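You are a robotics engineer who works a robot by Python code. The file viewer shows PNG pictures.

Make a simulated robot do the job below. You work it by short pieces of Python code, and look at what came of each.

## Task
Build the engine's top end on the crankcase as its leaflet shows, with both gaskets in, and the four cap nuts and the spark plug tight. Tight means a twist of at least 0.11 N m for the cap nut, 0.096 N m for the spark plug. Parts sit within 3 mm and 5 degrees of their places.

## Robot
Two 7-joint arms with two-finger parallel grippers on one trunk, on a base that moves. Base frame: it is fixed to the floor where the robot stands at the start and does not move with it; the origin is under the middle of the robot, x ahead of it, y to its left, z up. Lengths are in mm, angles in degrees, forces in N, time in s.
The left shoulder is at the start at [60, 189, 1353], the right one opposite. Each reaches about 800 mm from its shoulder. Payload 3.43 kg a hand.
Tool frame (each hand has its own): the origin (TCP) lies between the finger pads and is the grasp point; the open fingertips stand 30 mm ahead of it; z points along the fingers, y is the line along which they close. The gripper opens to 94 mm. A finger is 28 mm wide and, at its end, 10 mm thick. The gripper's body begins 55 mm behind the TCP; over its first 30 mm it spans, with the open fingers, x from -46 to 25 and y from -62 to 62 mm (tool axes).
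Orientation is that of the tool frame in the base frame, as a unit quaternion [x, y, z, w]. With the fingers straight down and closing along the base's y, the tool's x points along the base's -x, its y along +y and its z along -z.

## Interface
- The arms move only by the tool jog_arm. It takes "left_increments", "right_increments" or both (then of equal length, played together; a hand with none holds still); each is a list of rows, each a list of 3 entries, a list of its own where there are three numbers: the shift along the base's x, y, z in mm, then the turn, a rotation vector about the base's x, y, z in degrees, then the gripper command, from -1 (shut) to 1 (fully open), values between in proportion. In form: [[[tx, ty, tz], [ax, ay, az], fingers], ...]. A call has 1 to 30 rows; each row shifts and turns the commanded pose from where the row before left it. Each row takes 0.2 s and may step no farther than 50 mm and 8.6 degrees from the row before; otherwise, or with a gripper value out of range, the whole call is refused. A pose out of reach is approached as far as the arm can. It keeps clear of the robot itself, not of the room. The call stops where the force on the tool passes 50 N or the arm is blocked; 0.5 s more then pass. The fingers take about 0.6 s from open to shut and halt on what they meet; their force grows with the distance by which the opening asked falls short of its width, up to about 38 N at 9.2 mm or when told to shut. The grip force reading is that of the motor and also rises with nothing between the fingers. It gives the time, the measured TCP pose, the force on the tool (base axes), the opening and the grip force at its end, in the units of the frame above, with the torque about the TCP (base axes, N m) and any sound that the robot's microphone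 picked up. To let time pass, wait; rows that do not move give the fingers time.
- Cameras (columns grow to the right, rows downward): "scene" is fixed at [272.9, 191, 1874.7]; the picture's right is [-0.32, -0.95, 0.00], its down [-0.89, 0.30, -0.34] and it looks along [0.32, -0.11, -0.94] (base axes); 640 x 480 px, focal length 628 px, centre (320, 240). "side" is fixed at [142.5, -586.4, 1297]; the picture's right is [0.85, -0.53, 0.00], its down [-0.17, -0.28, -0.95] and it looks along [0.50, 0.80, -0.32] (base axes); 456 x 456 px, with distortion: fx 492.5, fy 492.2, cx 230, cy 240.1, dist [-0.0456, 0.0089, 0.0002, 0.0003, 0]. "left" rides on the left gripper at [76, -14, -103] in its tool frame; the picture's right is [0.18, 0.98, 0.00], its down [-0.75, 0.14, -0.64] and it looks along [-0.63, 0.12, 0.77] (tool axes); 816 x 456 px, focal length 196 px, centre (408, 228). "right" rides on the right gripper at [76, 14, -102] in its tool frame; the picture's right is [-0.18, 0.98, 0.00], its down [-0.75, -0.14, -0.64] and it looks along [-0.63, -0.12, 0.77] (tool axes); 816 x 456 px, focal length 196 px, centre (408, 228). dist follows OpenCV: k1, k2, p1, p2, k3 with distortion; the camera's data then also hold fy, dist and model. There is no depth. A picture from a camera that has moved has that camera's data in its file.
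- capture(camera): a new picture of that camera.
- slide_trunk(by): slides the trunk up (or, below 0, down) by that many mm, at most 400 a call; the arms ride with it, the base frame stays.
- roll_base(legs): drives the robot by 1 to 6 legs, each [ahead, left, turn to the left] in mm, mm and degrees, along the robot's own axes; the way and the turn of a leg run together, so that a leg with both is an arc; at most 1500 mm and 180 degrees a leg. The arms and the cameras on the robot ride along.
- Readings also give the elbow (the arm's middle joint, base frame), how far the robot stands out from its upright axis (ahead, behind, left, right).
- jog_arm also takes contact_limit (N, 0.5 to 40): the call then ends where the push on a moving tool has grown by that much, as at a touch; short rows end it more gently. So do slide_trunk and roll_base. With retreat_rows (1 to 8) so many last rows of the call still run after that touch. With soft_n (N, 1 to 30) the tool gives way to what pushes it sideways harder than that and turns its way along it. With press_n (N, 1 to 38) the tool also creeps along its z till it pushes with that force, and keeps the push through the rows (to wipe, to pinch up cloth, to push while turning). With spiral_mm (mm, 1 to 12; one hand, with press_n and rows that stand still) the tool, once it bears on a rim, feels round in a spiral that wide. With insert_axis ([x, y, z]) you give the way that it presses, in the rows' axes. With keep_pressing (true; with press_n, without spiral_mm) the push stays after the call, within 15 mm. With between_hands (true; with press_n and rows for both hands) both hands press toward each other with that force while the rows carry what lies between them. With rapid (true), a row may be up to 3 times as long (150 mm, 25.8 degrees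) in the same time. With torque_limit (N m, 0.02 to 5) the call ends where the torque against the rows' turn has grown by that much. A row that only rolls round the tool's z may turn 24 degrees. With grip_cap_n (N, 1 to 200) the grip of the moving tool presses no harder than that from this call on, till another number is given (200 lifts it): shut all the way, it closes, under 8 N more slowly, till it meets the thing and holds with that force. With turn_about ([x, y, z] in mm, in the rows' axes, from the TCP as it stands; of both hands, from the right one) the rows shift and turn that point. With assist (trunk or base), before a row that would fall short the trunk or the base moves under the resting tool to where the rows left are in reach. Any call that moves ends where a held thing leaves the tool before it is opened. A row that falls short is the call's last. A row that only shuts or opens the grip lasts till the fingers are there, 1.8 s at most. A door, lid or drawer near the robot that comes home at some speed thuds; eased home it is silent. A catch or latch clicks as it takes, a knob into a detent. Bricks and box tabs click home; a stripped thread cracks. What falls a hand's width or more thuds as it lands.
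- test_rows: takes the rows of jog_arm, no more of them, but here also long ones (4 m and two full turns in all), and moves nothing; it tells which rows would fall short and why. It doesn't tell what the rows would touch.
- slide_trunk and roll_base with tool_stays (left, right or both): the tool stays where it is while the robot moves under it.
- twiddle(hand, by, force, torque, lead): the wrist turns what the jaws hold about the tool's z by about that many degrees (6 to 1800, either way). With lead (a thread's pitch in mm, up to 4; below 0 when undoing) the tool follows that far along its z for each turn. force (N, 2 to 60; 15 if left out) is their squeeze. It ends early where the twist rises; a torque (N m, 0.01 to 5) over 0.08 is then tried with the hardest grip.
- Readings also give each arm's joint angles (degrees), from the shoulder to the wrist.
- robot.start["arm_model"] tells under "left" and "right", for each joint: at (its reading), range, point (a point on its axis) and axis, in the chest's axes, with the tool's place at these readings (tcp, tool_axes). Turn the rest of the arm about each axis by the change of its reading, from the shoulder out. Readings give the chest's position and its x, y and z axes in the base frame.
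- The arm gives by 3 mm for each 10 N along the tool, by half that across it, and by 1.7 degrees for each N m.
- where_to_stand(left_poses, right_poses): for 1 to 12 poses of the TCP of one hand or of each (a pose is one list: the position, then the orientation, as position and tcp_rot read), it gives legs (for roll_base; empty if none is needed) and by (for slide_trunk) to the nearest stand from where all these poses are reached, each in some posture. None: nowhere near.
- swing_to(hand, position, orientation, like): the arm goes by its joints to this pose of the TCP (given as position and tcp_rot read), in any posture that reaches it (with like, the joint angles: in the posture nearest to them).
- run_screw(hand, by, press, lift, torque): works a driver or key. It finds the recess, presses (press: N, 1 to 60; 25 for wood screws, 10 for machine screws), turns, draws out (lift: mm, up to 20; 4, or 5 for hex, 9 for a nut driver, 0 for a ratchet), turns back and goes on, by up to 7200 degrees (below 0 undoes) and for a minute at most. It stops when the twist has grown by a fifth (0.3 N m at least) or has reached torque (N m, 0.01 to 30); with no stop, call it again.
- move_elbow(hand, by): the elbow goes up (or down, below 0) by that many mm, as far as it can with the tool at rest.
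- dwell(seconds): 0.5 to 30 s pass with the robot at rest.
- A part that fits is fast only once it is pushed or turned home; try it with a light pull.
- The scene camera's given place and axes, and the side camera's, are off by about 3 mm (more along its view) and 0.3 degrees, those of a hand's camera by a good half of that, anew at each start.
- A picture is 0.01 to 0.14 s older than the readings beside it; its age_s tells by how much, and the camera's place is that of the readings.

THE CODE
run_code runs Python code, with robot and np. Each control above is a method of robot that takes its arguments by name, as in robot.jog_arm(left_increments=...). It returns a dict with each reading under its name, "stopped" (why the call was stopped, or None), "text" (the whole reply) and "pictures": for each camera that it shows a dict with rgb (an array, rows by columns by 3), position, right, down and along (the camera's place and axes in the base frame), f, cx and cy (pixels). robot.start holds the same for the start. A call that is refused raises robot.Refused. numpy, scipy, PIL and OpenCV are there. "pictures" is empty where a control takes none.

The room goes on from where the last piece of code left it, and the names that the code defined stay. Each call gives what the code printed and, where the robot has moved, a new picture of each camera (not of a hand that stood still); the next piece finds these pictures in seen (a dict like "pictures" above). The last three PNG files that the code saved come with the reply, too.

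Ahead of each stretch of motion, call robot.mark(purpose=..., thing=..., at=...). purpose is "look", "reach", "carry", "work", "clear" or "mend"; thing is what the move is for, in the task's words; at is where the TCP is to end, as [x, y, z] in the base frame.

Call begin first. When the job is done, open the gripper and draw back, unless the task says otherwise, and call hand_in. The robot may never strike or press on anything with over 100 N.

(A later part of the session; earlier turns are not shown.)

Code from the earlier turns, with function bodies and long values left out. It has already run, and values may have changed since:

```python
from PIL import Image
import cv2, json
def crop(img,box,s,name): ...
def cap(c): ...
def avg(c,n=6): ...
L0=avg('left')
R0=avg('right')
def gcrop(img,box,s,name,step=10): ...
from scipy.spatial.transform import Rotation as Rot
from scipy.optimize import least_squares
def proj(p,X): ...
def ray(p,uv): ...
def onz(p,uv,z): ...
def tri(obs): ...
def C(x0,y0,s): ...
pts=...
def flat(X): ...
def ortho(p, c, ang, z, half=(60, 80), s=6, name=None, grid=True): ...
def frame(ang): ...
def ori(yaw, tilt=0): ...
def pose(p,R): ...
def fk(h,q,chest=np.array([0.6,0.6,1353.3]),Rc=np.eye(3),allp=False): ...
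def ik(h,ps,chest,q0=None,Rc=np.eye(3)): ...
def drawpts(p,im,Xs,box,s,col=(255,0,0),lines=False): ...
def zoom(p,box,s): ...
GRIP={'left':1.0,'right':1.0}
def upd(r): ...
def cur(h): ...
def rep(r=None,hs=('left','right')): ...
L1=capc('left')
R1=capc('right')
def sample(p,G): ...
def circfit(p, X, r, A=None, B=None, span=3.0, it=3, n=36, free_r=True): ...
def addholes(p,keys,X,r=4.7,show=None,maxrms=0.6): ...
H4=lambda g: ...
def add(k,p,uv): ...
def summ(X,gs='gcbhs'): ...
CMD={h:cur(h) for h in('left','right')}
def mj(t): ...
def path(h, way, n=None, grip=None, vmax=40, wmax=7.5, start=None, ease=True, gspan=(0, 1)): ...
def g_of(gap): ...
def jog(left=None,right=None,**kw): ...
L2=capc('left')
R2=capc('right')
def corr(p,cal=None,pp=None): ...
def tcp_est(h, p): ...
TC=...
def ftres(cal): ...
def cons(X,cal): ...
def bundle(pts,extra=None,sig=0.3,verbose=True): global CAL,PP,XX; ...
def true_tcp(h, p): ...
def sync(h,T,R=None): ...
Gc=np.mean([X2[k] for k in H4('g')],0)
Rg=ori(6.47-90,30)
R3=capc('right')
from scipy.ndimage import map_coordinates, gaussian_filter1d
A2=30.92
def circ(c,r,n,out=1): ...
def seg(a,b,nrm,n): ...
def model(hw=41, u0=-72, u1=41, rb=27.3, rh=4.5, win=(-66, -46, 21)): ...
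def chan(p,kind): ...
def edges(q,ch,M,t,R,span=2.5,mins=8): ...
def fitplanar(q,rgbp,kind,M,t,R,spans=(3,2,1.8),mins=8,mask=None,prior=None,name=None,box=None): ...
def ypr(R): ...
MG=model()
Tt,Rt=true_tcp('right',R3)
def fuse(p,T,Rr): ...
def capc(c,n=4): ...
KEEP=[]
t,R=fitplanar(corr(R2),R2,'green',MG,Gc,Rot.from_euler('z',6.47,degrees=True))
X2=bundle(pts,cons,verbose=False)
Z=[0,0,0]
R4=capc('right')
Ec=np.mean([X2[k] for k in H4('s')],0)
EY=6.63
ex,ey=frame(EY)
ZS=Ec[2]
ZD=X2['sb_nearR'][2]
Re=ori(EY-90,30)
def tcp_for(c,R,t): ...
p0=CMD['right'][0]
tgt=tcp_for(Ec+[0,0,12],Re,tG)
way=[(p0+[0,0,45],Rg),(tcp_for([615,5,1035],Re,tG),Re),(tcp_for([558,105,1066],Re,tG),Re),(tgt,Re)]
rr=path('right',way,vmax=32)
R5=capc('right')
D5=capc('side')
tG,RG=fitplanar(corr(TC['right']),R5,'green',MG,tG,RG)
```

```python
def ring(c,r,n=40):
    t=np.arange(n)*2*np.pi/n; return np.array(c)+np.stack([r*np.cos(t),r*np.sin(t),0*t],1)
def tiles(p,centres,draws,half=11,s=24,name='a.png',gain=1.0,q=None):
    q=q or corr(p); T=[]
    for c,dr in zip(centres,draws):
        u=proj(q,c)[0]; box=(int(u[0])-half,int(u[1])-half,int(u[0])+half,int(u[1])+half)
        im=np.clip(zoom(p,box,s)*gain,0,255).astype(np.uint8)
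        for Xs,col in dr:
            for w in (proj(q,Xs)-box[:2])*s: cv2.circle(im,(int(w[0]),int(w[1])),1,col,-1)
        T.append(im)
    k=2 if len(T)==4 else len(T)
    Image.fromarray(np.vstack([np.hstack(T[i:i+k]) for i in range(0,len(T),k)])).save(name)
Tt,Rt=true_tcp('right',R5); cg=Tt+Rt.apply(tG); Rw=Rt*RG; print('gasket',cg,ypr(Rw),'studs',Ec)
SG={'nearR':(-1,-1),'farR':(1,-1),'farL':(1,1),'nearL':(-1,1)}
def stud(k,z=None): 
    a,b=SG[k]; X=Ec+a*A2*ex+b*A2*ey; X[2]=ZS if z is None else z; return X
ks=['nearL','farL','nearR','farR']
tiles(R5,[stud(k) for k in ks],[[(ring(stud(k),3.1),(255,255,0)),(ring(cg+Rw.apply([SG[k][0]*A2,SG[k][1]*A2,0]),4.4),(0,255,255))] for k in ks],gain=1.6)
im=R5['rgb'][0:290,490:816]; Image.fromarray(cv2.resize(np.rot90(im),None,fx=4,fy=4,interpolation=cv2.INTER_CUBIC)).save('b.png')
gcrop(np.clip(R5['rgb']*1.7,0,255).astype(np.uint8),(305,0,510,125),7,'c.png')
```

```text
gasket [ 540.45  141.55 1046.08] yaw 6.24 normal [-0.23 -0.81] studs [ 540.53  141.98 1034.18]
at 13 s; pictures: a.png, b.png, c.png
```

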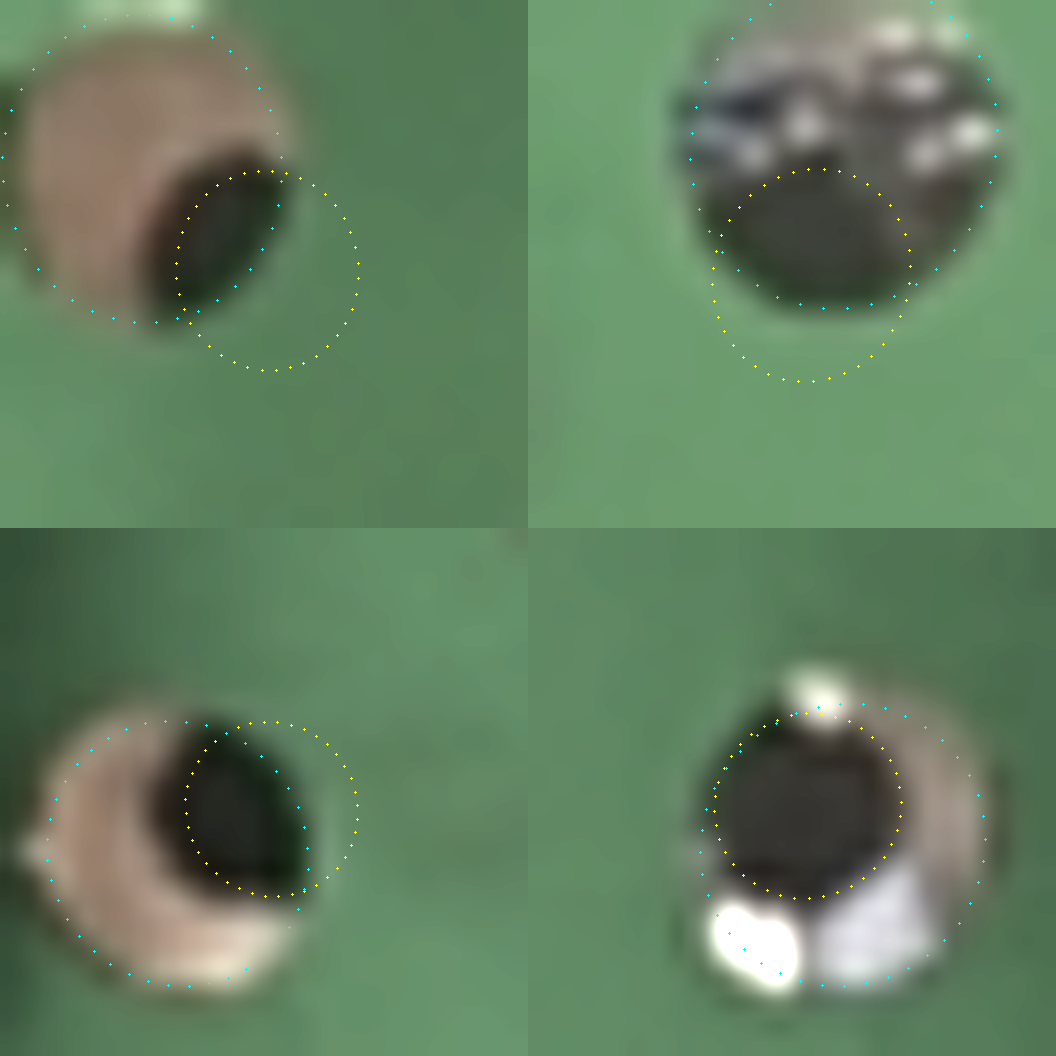

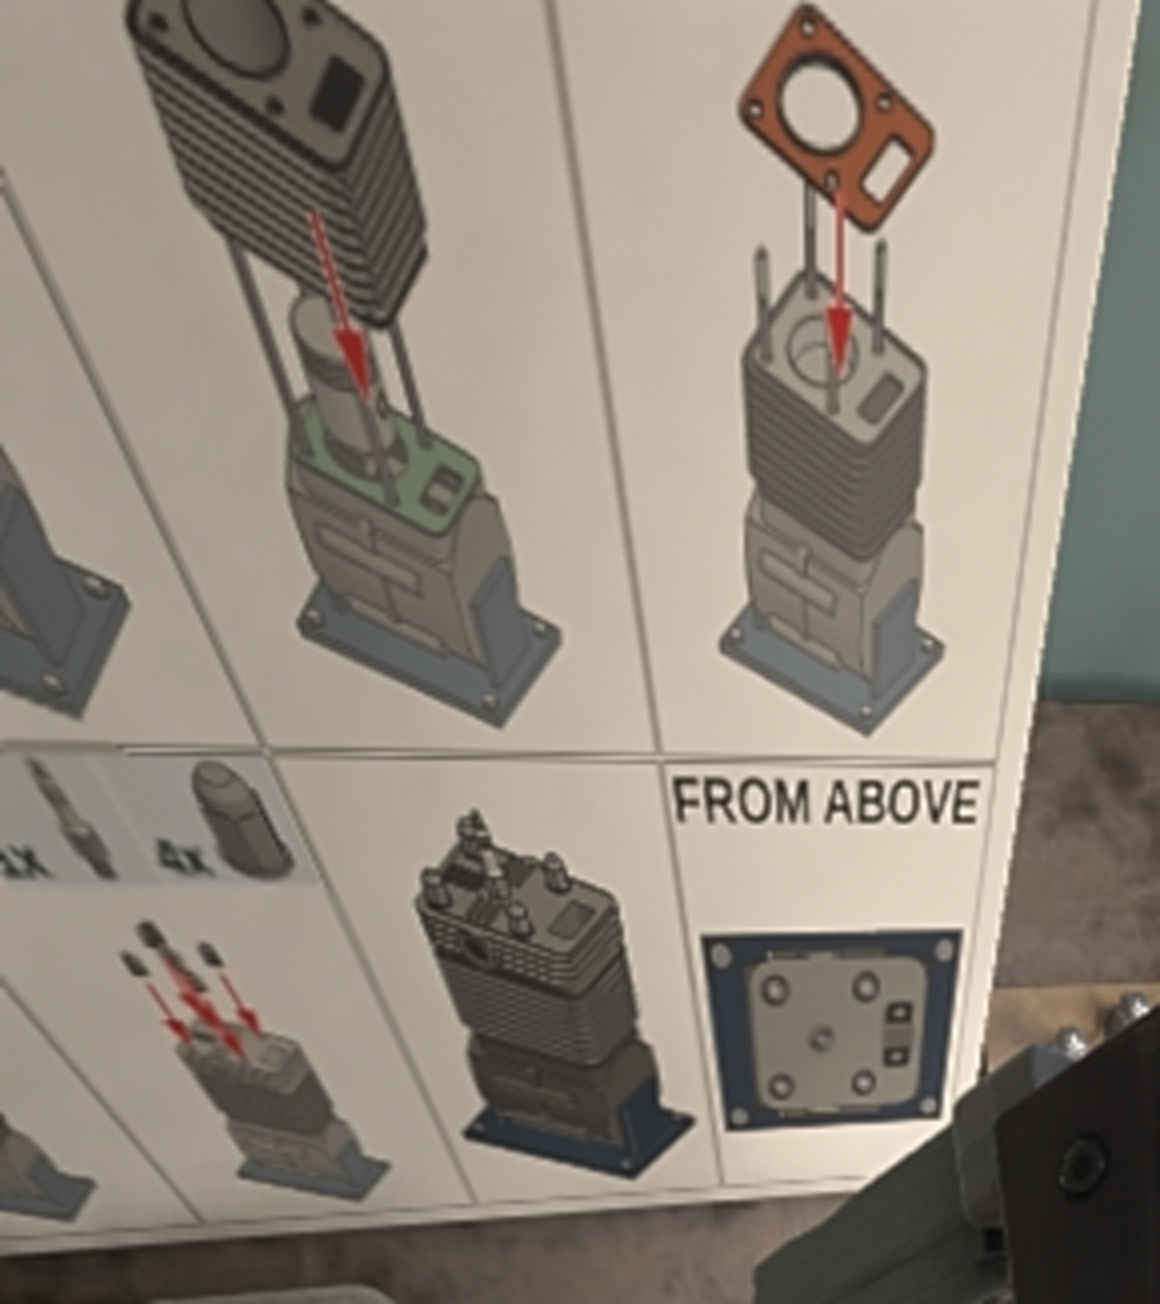

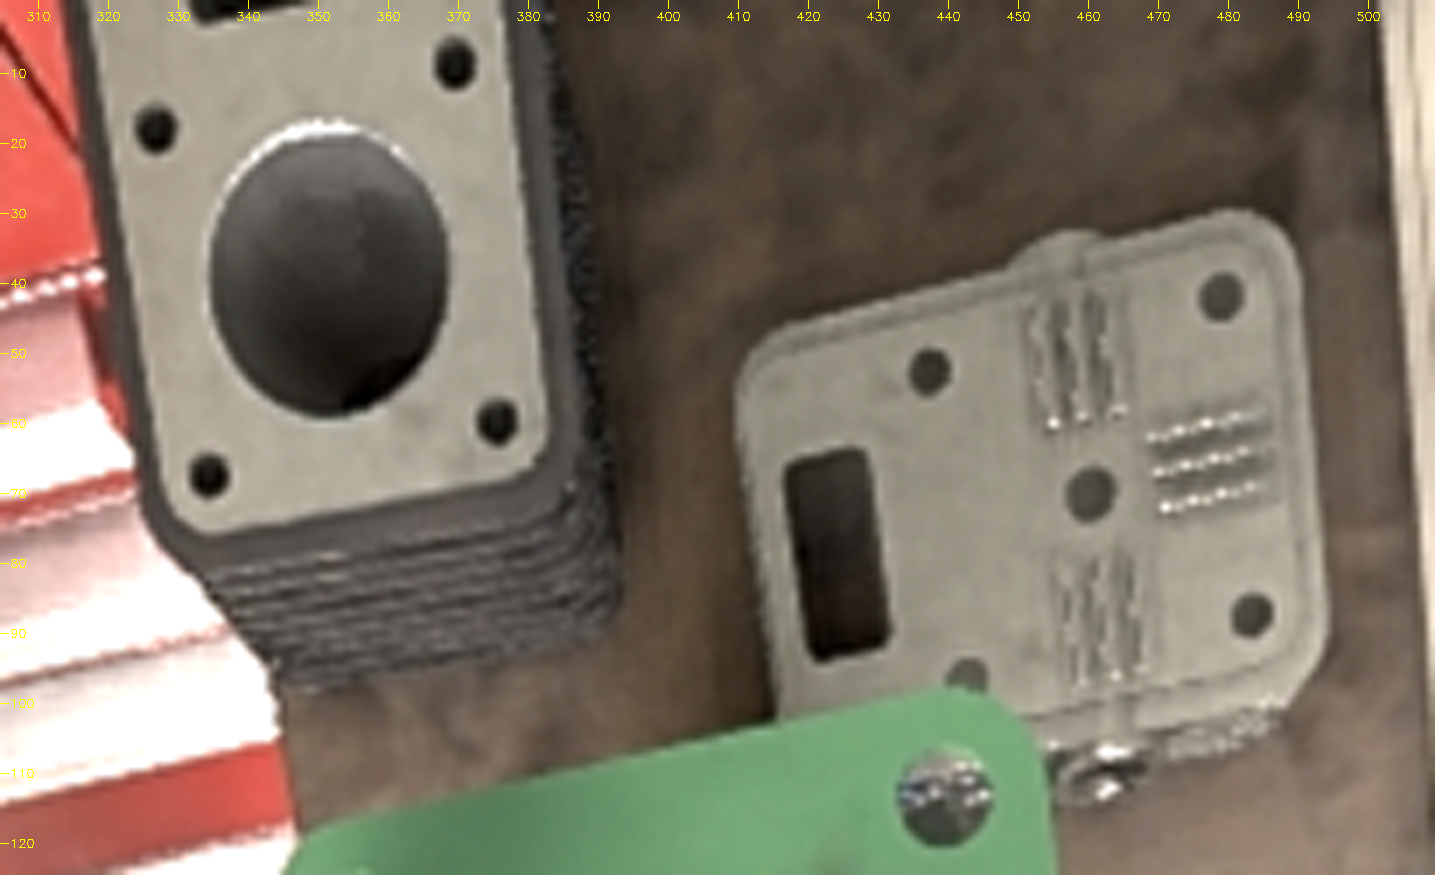

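```python
def step(h,d=(0,0,0),rv=(0,0,0),n=1,grip=None,about=None):
    # small relative move; about: world point that the turn is centred on
    d=np.array(d,float); R=Rot.from_rotvec(np.radians(rv))
    if about is not None:
        v=CMD[h][0]-np.array(about); d=d+R.apply(v)-v
    g=GRIP[h] if grip is None else grip
    return [[(d/n).tolist(),(np.array(rv,float)/n).tolist(),g] for i in range(n)]
r=jog(right=step('right',(-0.7,0.7,-8.5),(0,0,0.35),n=2,about=cg),contact_limit=3)
R6=capc('right');D6=capc('side')
tG,RG=fitplanar(corr(TC['right']),R6,'green',MG,tG,RG)
Tt,Rt=true_tcp('right',R6); cg=Tt+Rt.apply(tG); Rw=Rt*RG; print('gasket',cg,ypr(Rw),'studs',Ec)
def below(k,dz): return cg+Rw.apply([SG[k][0]*A2,SG[k][1]*A2,0])-[0,0,dz]
tiles(R6,[below(k,2) for k in ks],[[(ring(below(k,3.5),3.5),(255,255,0)),(ring(below(k,0),4.4),(0,255,255))] for k in ks],gain=1.6)
gcrop(D6['rgb'],(160,190,260,260),10,'b.png')
```

```text
right cmd [ 544.75  104.74 1064.42] meas-cmd [ 0.45  0.76 -1.12] [-0.37 -0.04 -0.35]
stopped: None | sound: {}
right [ 545.2  105.5 1063.3] yaw -83.37 z [-0.0572, 0.4911, -0.8693] F [-0.4, 0.3, -0.5] T [-0.01, 0.03, -0.01] gap 81.0 15.5 q [-31.7, 31.9, 40.3, 98.2, 97.6, 27.0, 19.6]
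right joints allow a turn about the tool's z of: [160.0, -230.0]
fit n 203 rms px 0.43 bias -0.23 groups [-0.2, -0.28, -0.08, -0.01, -0.44, -0.27, -0.21, 0.14, 0.11, 0.22, -0.82, -0.12, -0.08]
gasket [ 540.59  142.87 1037.19] yaw 6.62 normal [ 0.1  -0.84] studs [ 540.53  141.98 1034.18]
at 14 s; pictures: scene, right, side, a.png, b.png
```

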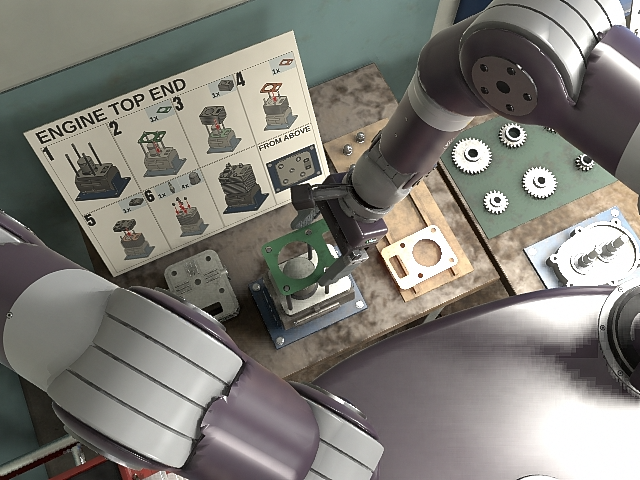

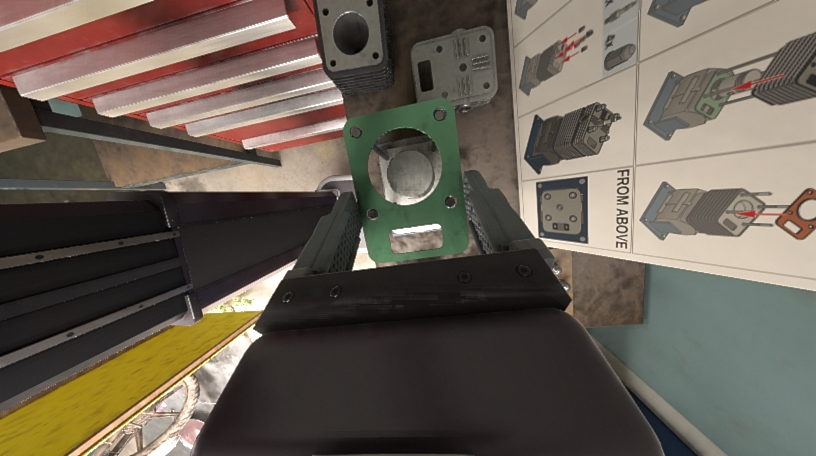

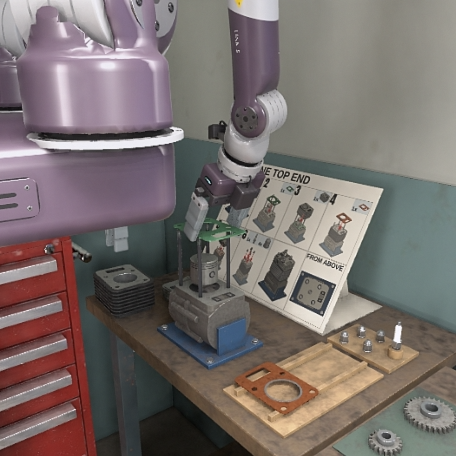

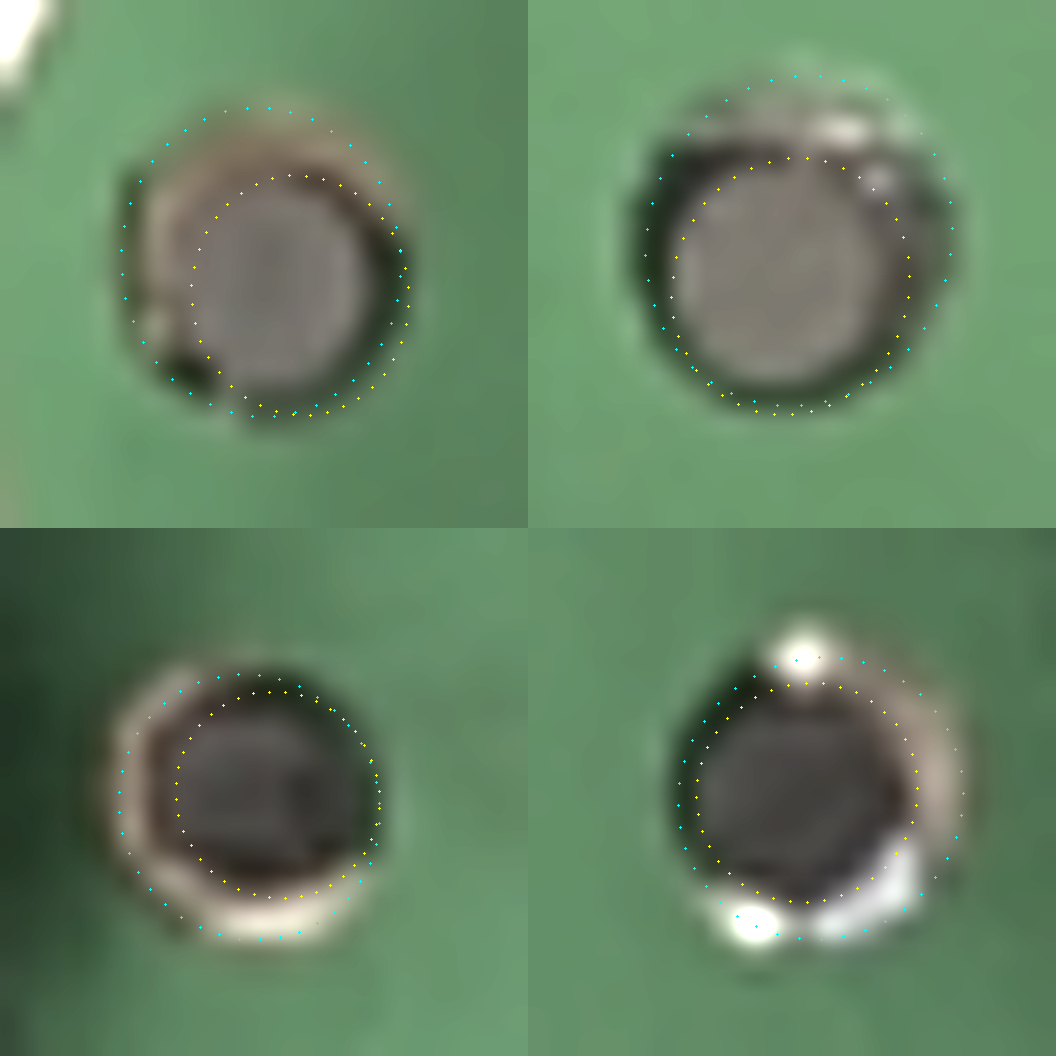

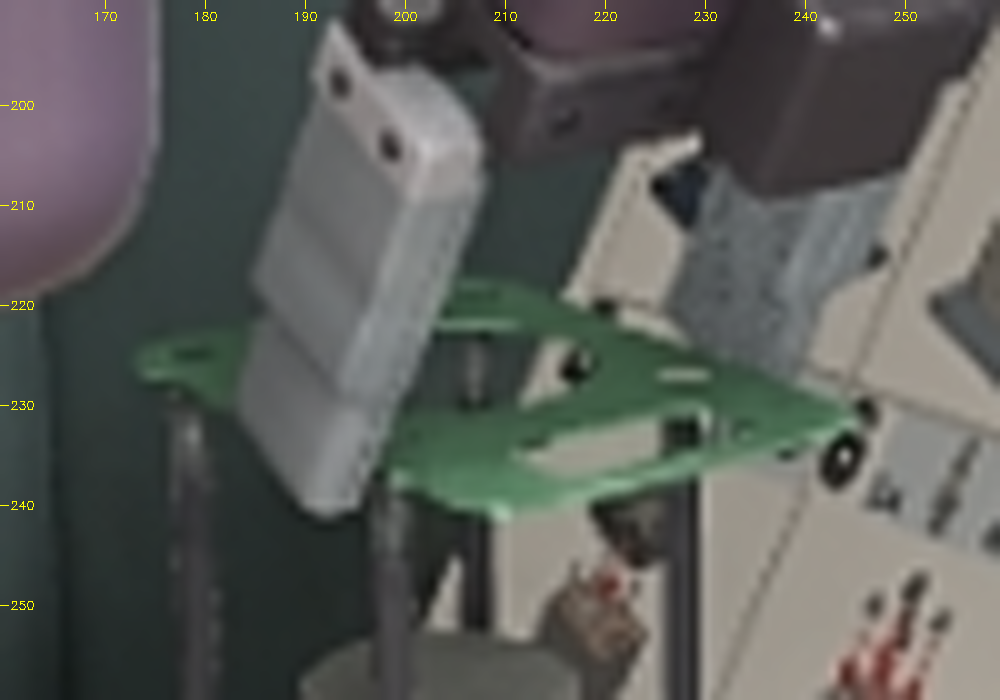

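```python
r=jog(right=step('right',(-0.6,0.2,-0.5))+step('right',(0,0,-20),n=4),contact_limit=3)
R7=capc('right')
tG,RG=fitplanar(corr(TC['right']),R7,'green',MG,tG,RG)
Tt,Rt=true_tcp('right',R7); cg=Tt+Rt.apply(tG); Rw=Rt*RG; print('gasket',cg,ypr(Rw),tG)
gcrop(np.clip(R7['rgb']*1.5,0,255).astype(np.uint8),(320,80,500,270),6,'a.png')
```

```text
right cmd [ 544.15  104.94 1043.92] meas-cmd [ 0.75 -0.44 -0.42] [-0.37 -0.04 -0.35]
stopped: None | sound: {}
right [ 544.9  104.5 1043.5] yaw -83.37 z [-0.0572, 0.4911, -0.8693] F [0.5, -0.3, -0.6] T [0.02, 0.03, 0.05] gap 81.0 15.3 q [-31.8, 34.4, 42.7, 94.6, 100.4, 27.3, 16.6]
right joints allow a turn about the tool's z of: [170.0, -230.0]
fit n 184 rms px 0.41 bias -0.40 groups [-0.35, -0.32, -0.22, -0.15, -0.44, -0.35, -0.48, -0.14, -0.25, 0.23, -0.77, -0.16, -0.08]
gasket [ 539.97  142.48 1017.47] yaw 6.56 normal [-0.37 -1.44] [19.81 -0.34 41.54]
at 16 s; pictures: scene, right, side, a.png
```

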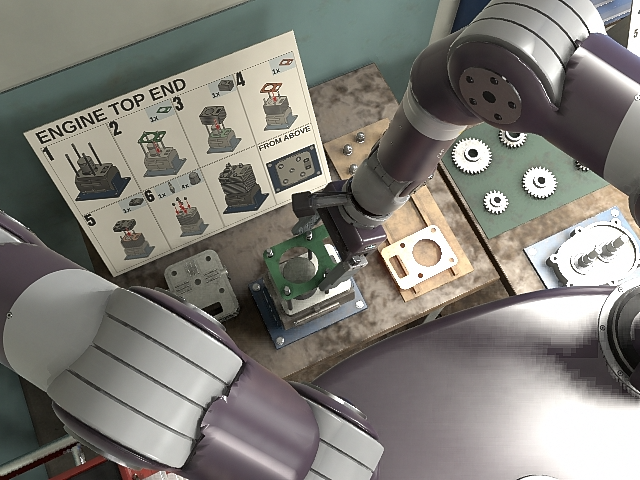

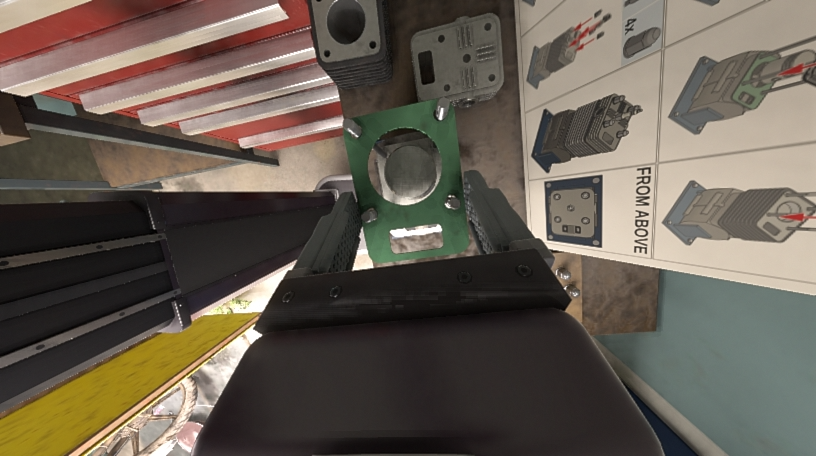

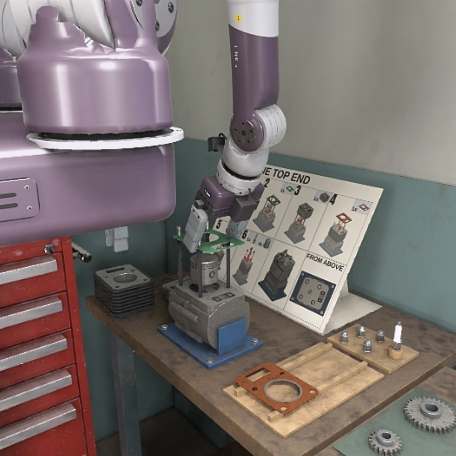

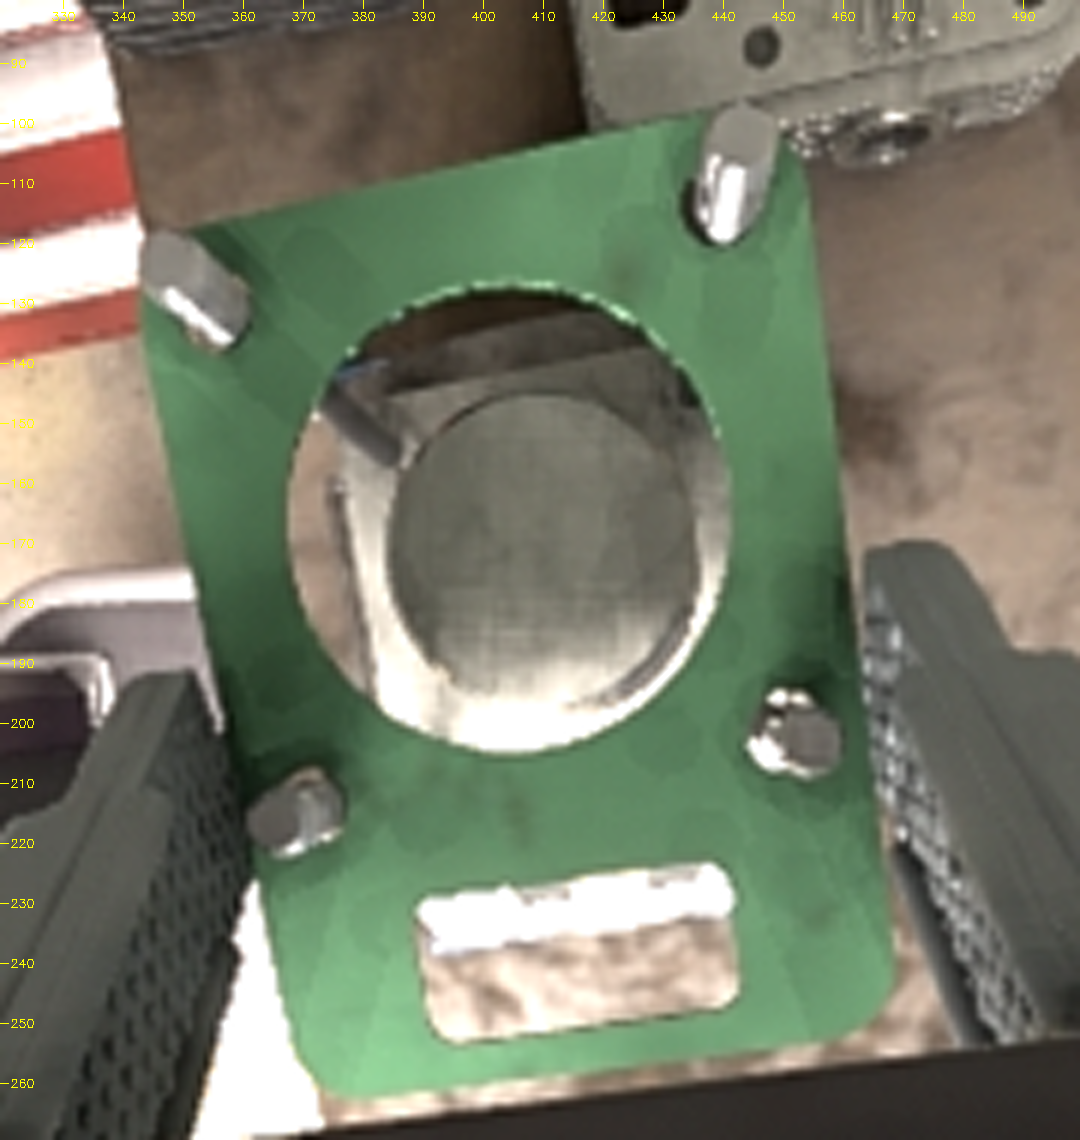

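```python
robot.mark(purpose='carry',thing='green base gasket',at=(CMD['right'][0]-[0,0,88]).tolist())
r=jog(right=step('right',(0,0,-88),n=18),contact_limit=3)
R8=capc('right');D8=capc('side')
gcrop(np.clip(R8['rgb']*1.3,0,255).astype(np.uint8),(270,20,560,300),4,'a.png');gcrop(D8['rgb'],(160,210,280,330),9,'b.png')
```

```text
right cmd [544.3 104.6 956.5] meas-cmd [0. 0. 0.] [0. 0. 0.]
stopped: stopped in row 18 (right hand): the force on the tool changed by as much as was asked; the commanded pose now lies on the row's line, as far along as the tool got | sound: {}
right [544.3 104.6 956.5] yaw -83.37 z [-0.0572, 0.4911, -0.8693] F [-0.1, -1.4, 0.4] T [-0.01, -0.03, 0.01] gap 81.0 15.1 q [-31.7, 48.3, 49.1, 78.6, 108.2, 28.3, 7.8]
right joints allow a turn about the tool's z of: [180.0, -220.0]
stopped in row 18 (right hand): the force on the tool changed by as much as was asked; the commanded pose now lies on the row's line, as far along as the tool got
at 20 s; pictures: scene, right, side, a.png, b.png
```

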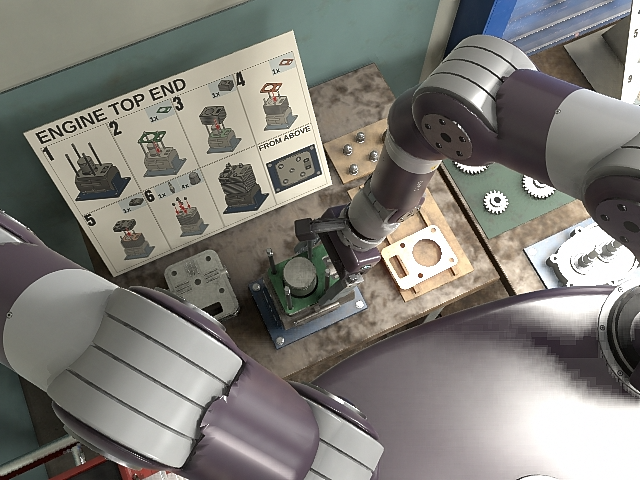

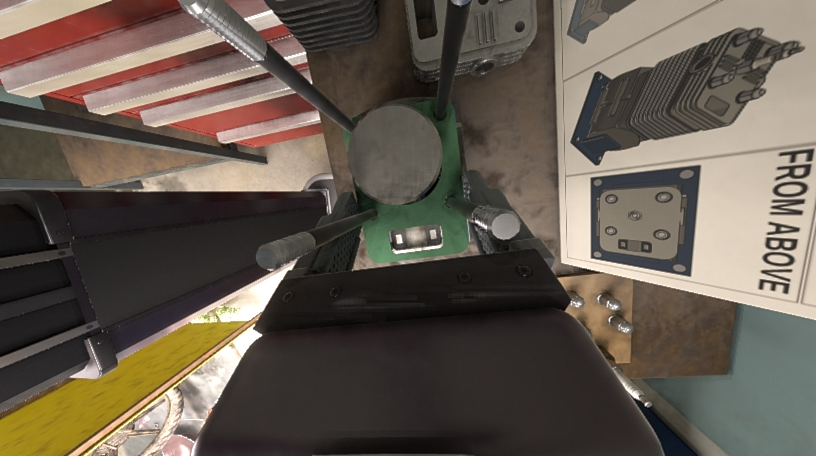

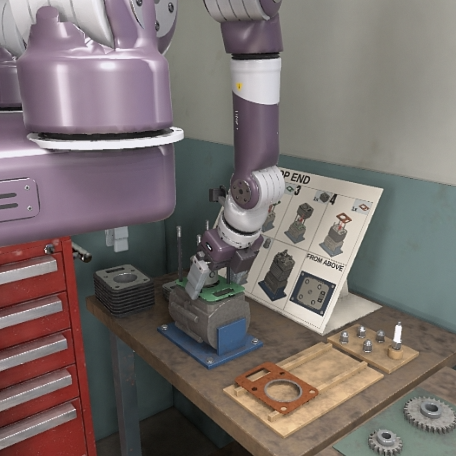

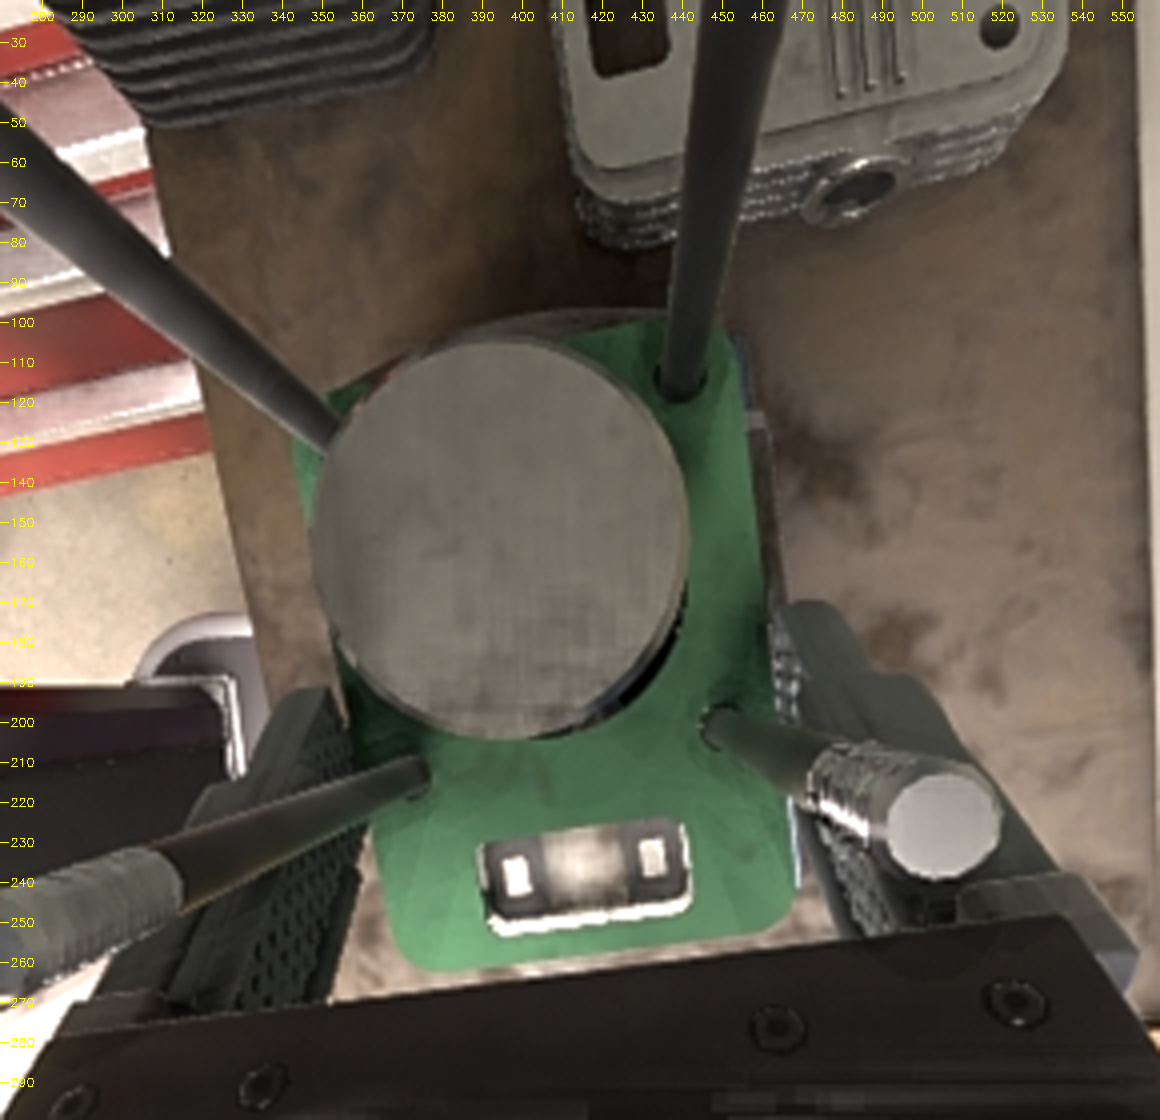

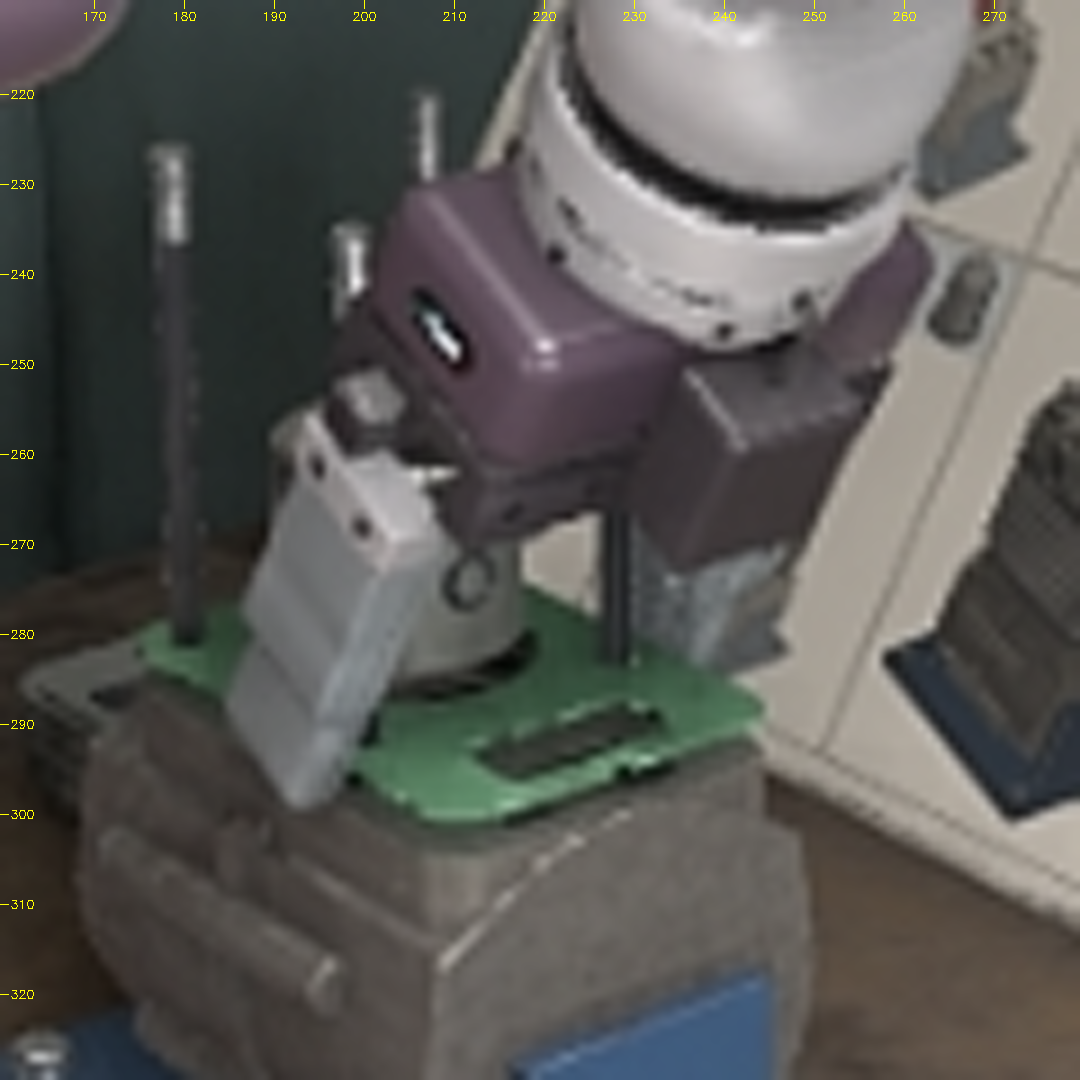

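```python
Cc=np.mean([X2[k] for k in H4('c')],0); CY=8.77; cx_,cy_=frame(CY); Rc=ori(CY-90)
tcp_c=Cc+14*cy_+[0,0,30-5]
robot.mark(purpose='clear',thing='green base gasket',at=(CMD['right'][0]-60*ey+[0,0,75]).tolist())
r=jog(right=[[Z,Z,1.0]])
R9=capc('right')
p0,R0_=CMD['right']
way=[(p0-22*ey+[0,0,38],R0_),(p0-95*ey+[0,0,75],ori(CY-90,20)),(tcp_c+[0,0,110],ori(CY-90,3)),(tcp_c+[0,0,50],Rc)]
rr=path('right',way,vmax=30); print(len(rr),robot.test_rows(right_increments=rr)['text'])
gcrop(np.clip(R9['rgb']*1.3,0,255).astype(np.uint8),(300,60,520,280),5,'a.png')
```

```text
right cmd [544.3 104.6 956.5] meas-cmd [-0.2  0.4  0.2] [-0.1   0.05  0.1 ]
stopped: None | sound: {}
right [544.1 105.  956.7] yaw -83.28 z [-0.0588, 0.4894, -0.8701] F [0.2, -0.1, 0.1] T [-0.02, -0.01, 0.01] gap 94.2 0.0 q [-31.8, 48.3, 49.0, 78.6, 108.1, 28.2, 7.9]
right joints allow a turn about the tool's z of: [180.0, -220.0]
12 every row is in reach
at 21 s; pictures: scene, right, side, a.png
```

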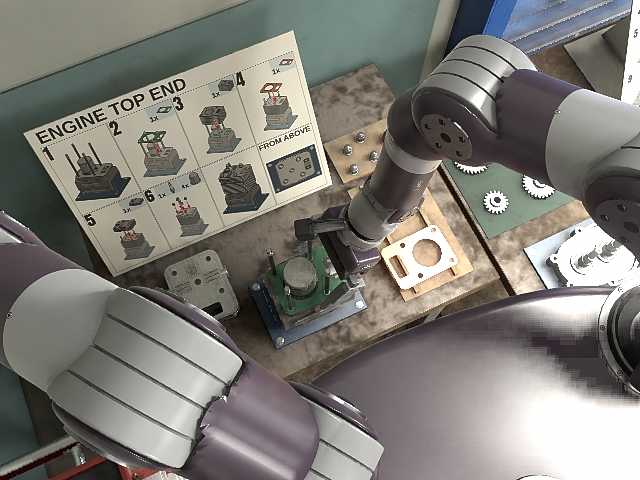

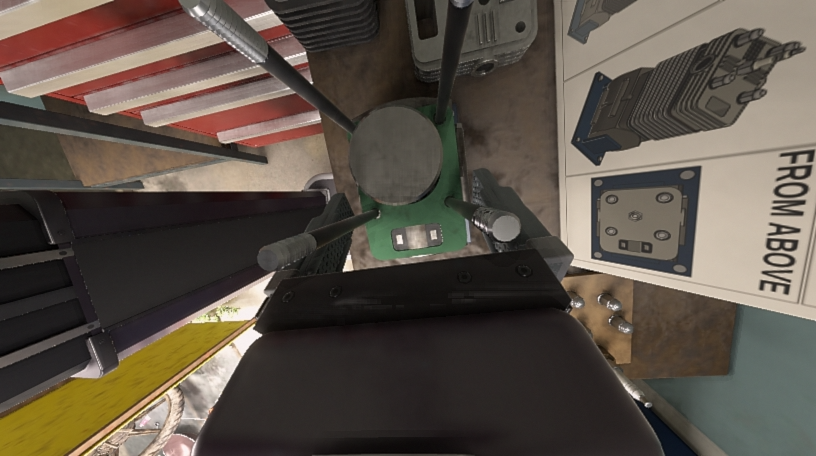

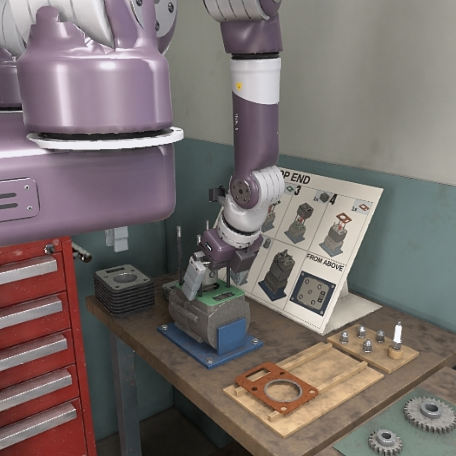

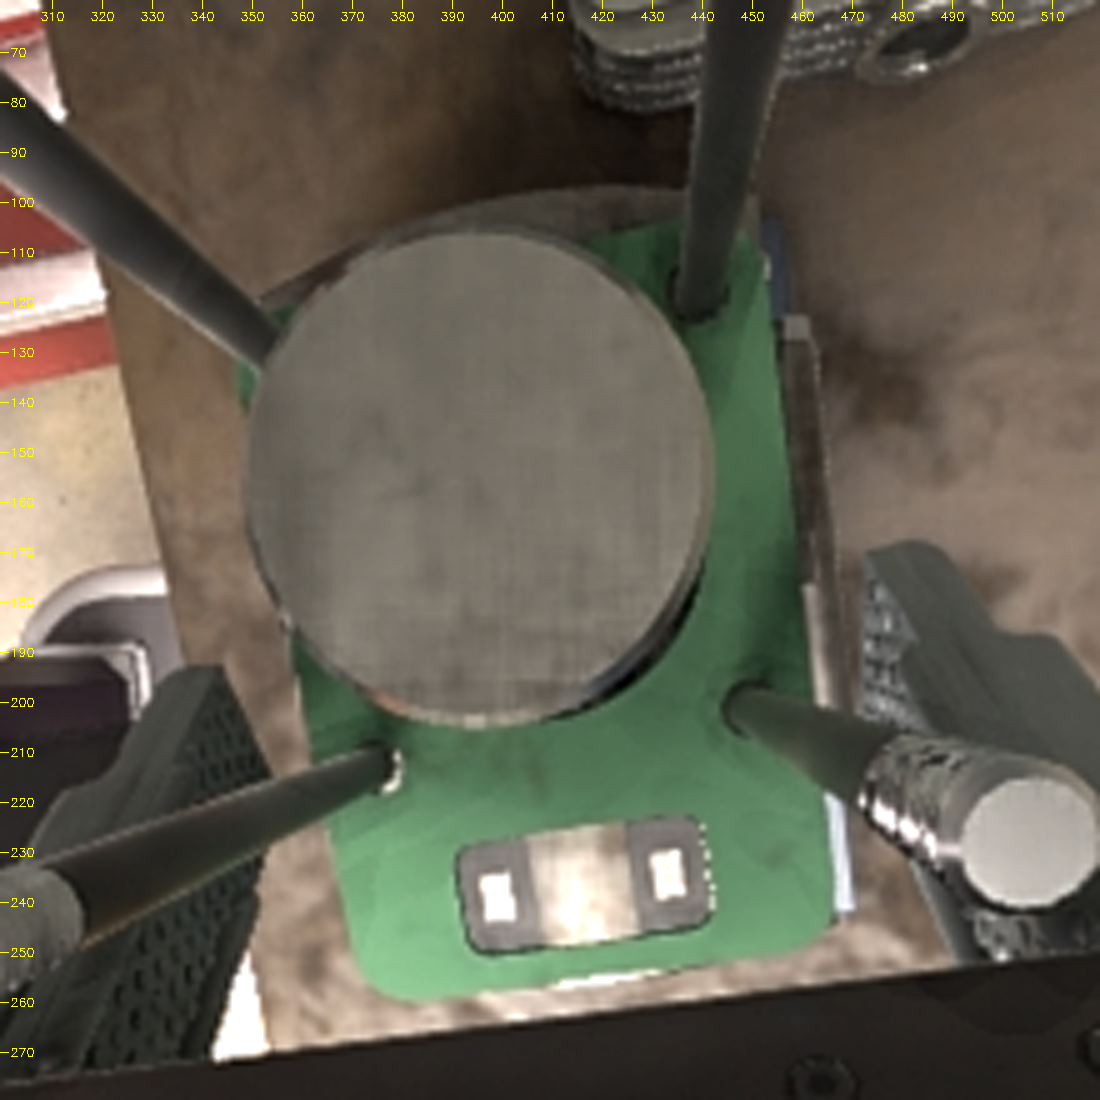

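```python
Bc=np.mean([X2[k] for k in H4('b')],0)
MB=model(rb=25.2,rh=4.4)
tB,RB=fitplanar(corr(L2),L2,'bright',MB,Bc,Rot.from_euler('z',183.09,degrees=True),mins=25,name='a.png',mask=lambda uv,I:~((uv[:,1]>170)&(uv[:,0]>368)&(uv[:,0]<392))&~((uv[:,1]>182)&(uv[:,0]>424))); print(tB,ypr(RB))
Tl,Rl=true_tcp('left',L2); print(Tl,cur('left')[0])
# head outline from the close right-hand pictures
Hc=np.mean([X2[k] for k in H4('h')],0)
a=ortho(R5,Hc,6.38-90,Hc[2],half=(65,85),s=6);b=ortho(R9,Hc,6.38-90,Hc[2],half=(65,85),s=6)
Image.fromarray(np.clip(np.vstack([a,b])*1.6,0,255).astype(np.uint8)).save('b.png')
gcrop(np.clip(R9['rgb']*1.6,0,255).astype(np.uint8),(260,0,550,100),5,'c.png')
```

```text
fit n 181 rms px 0.21 bias 0.28 groups [0.14, 0.35, 0.18, 0.39, 0.12, 0.48, 0.18, 0.22, 0.46, 0.67, 0.58, 0.52, 0.57]
[459.83 340.28 883.52] yaw -177.03 normal [0.18 0.14]
[458.19 375.56 973.6 ] [458.2 376.4 972.9]
at 21 s; pictures: a.png, b.png, c.png
```

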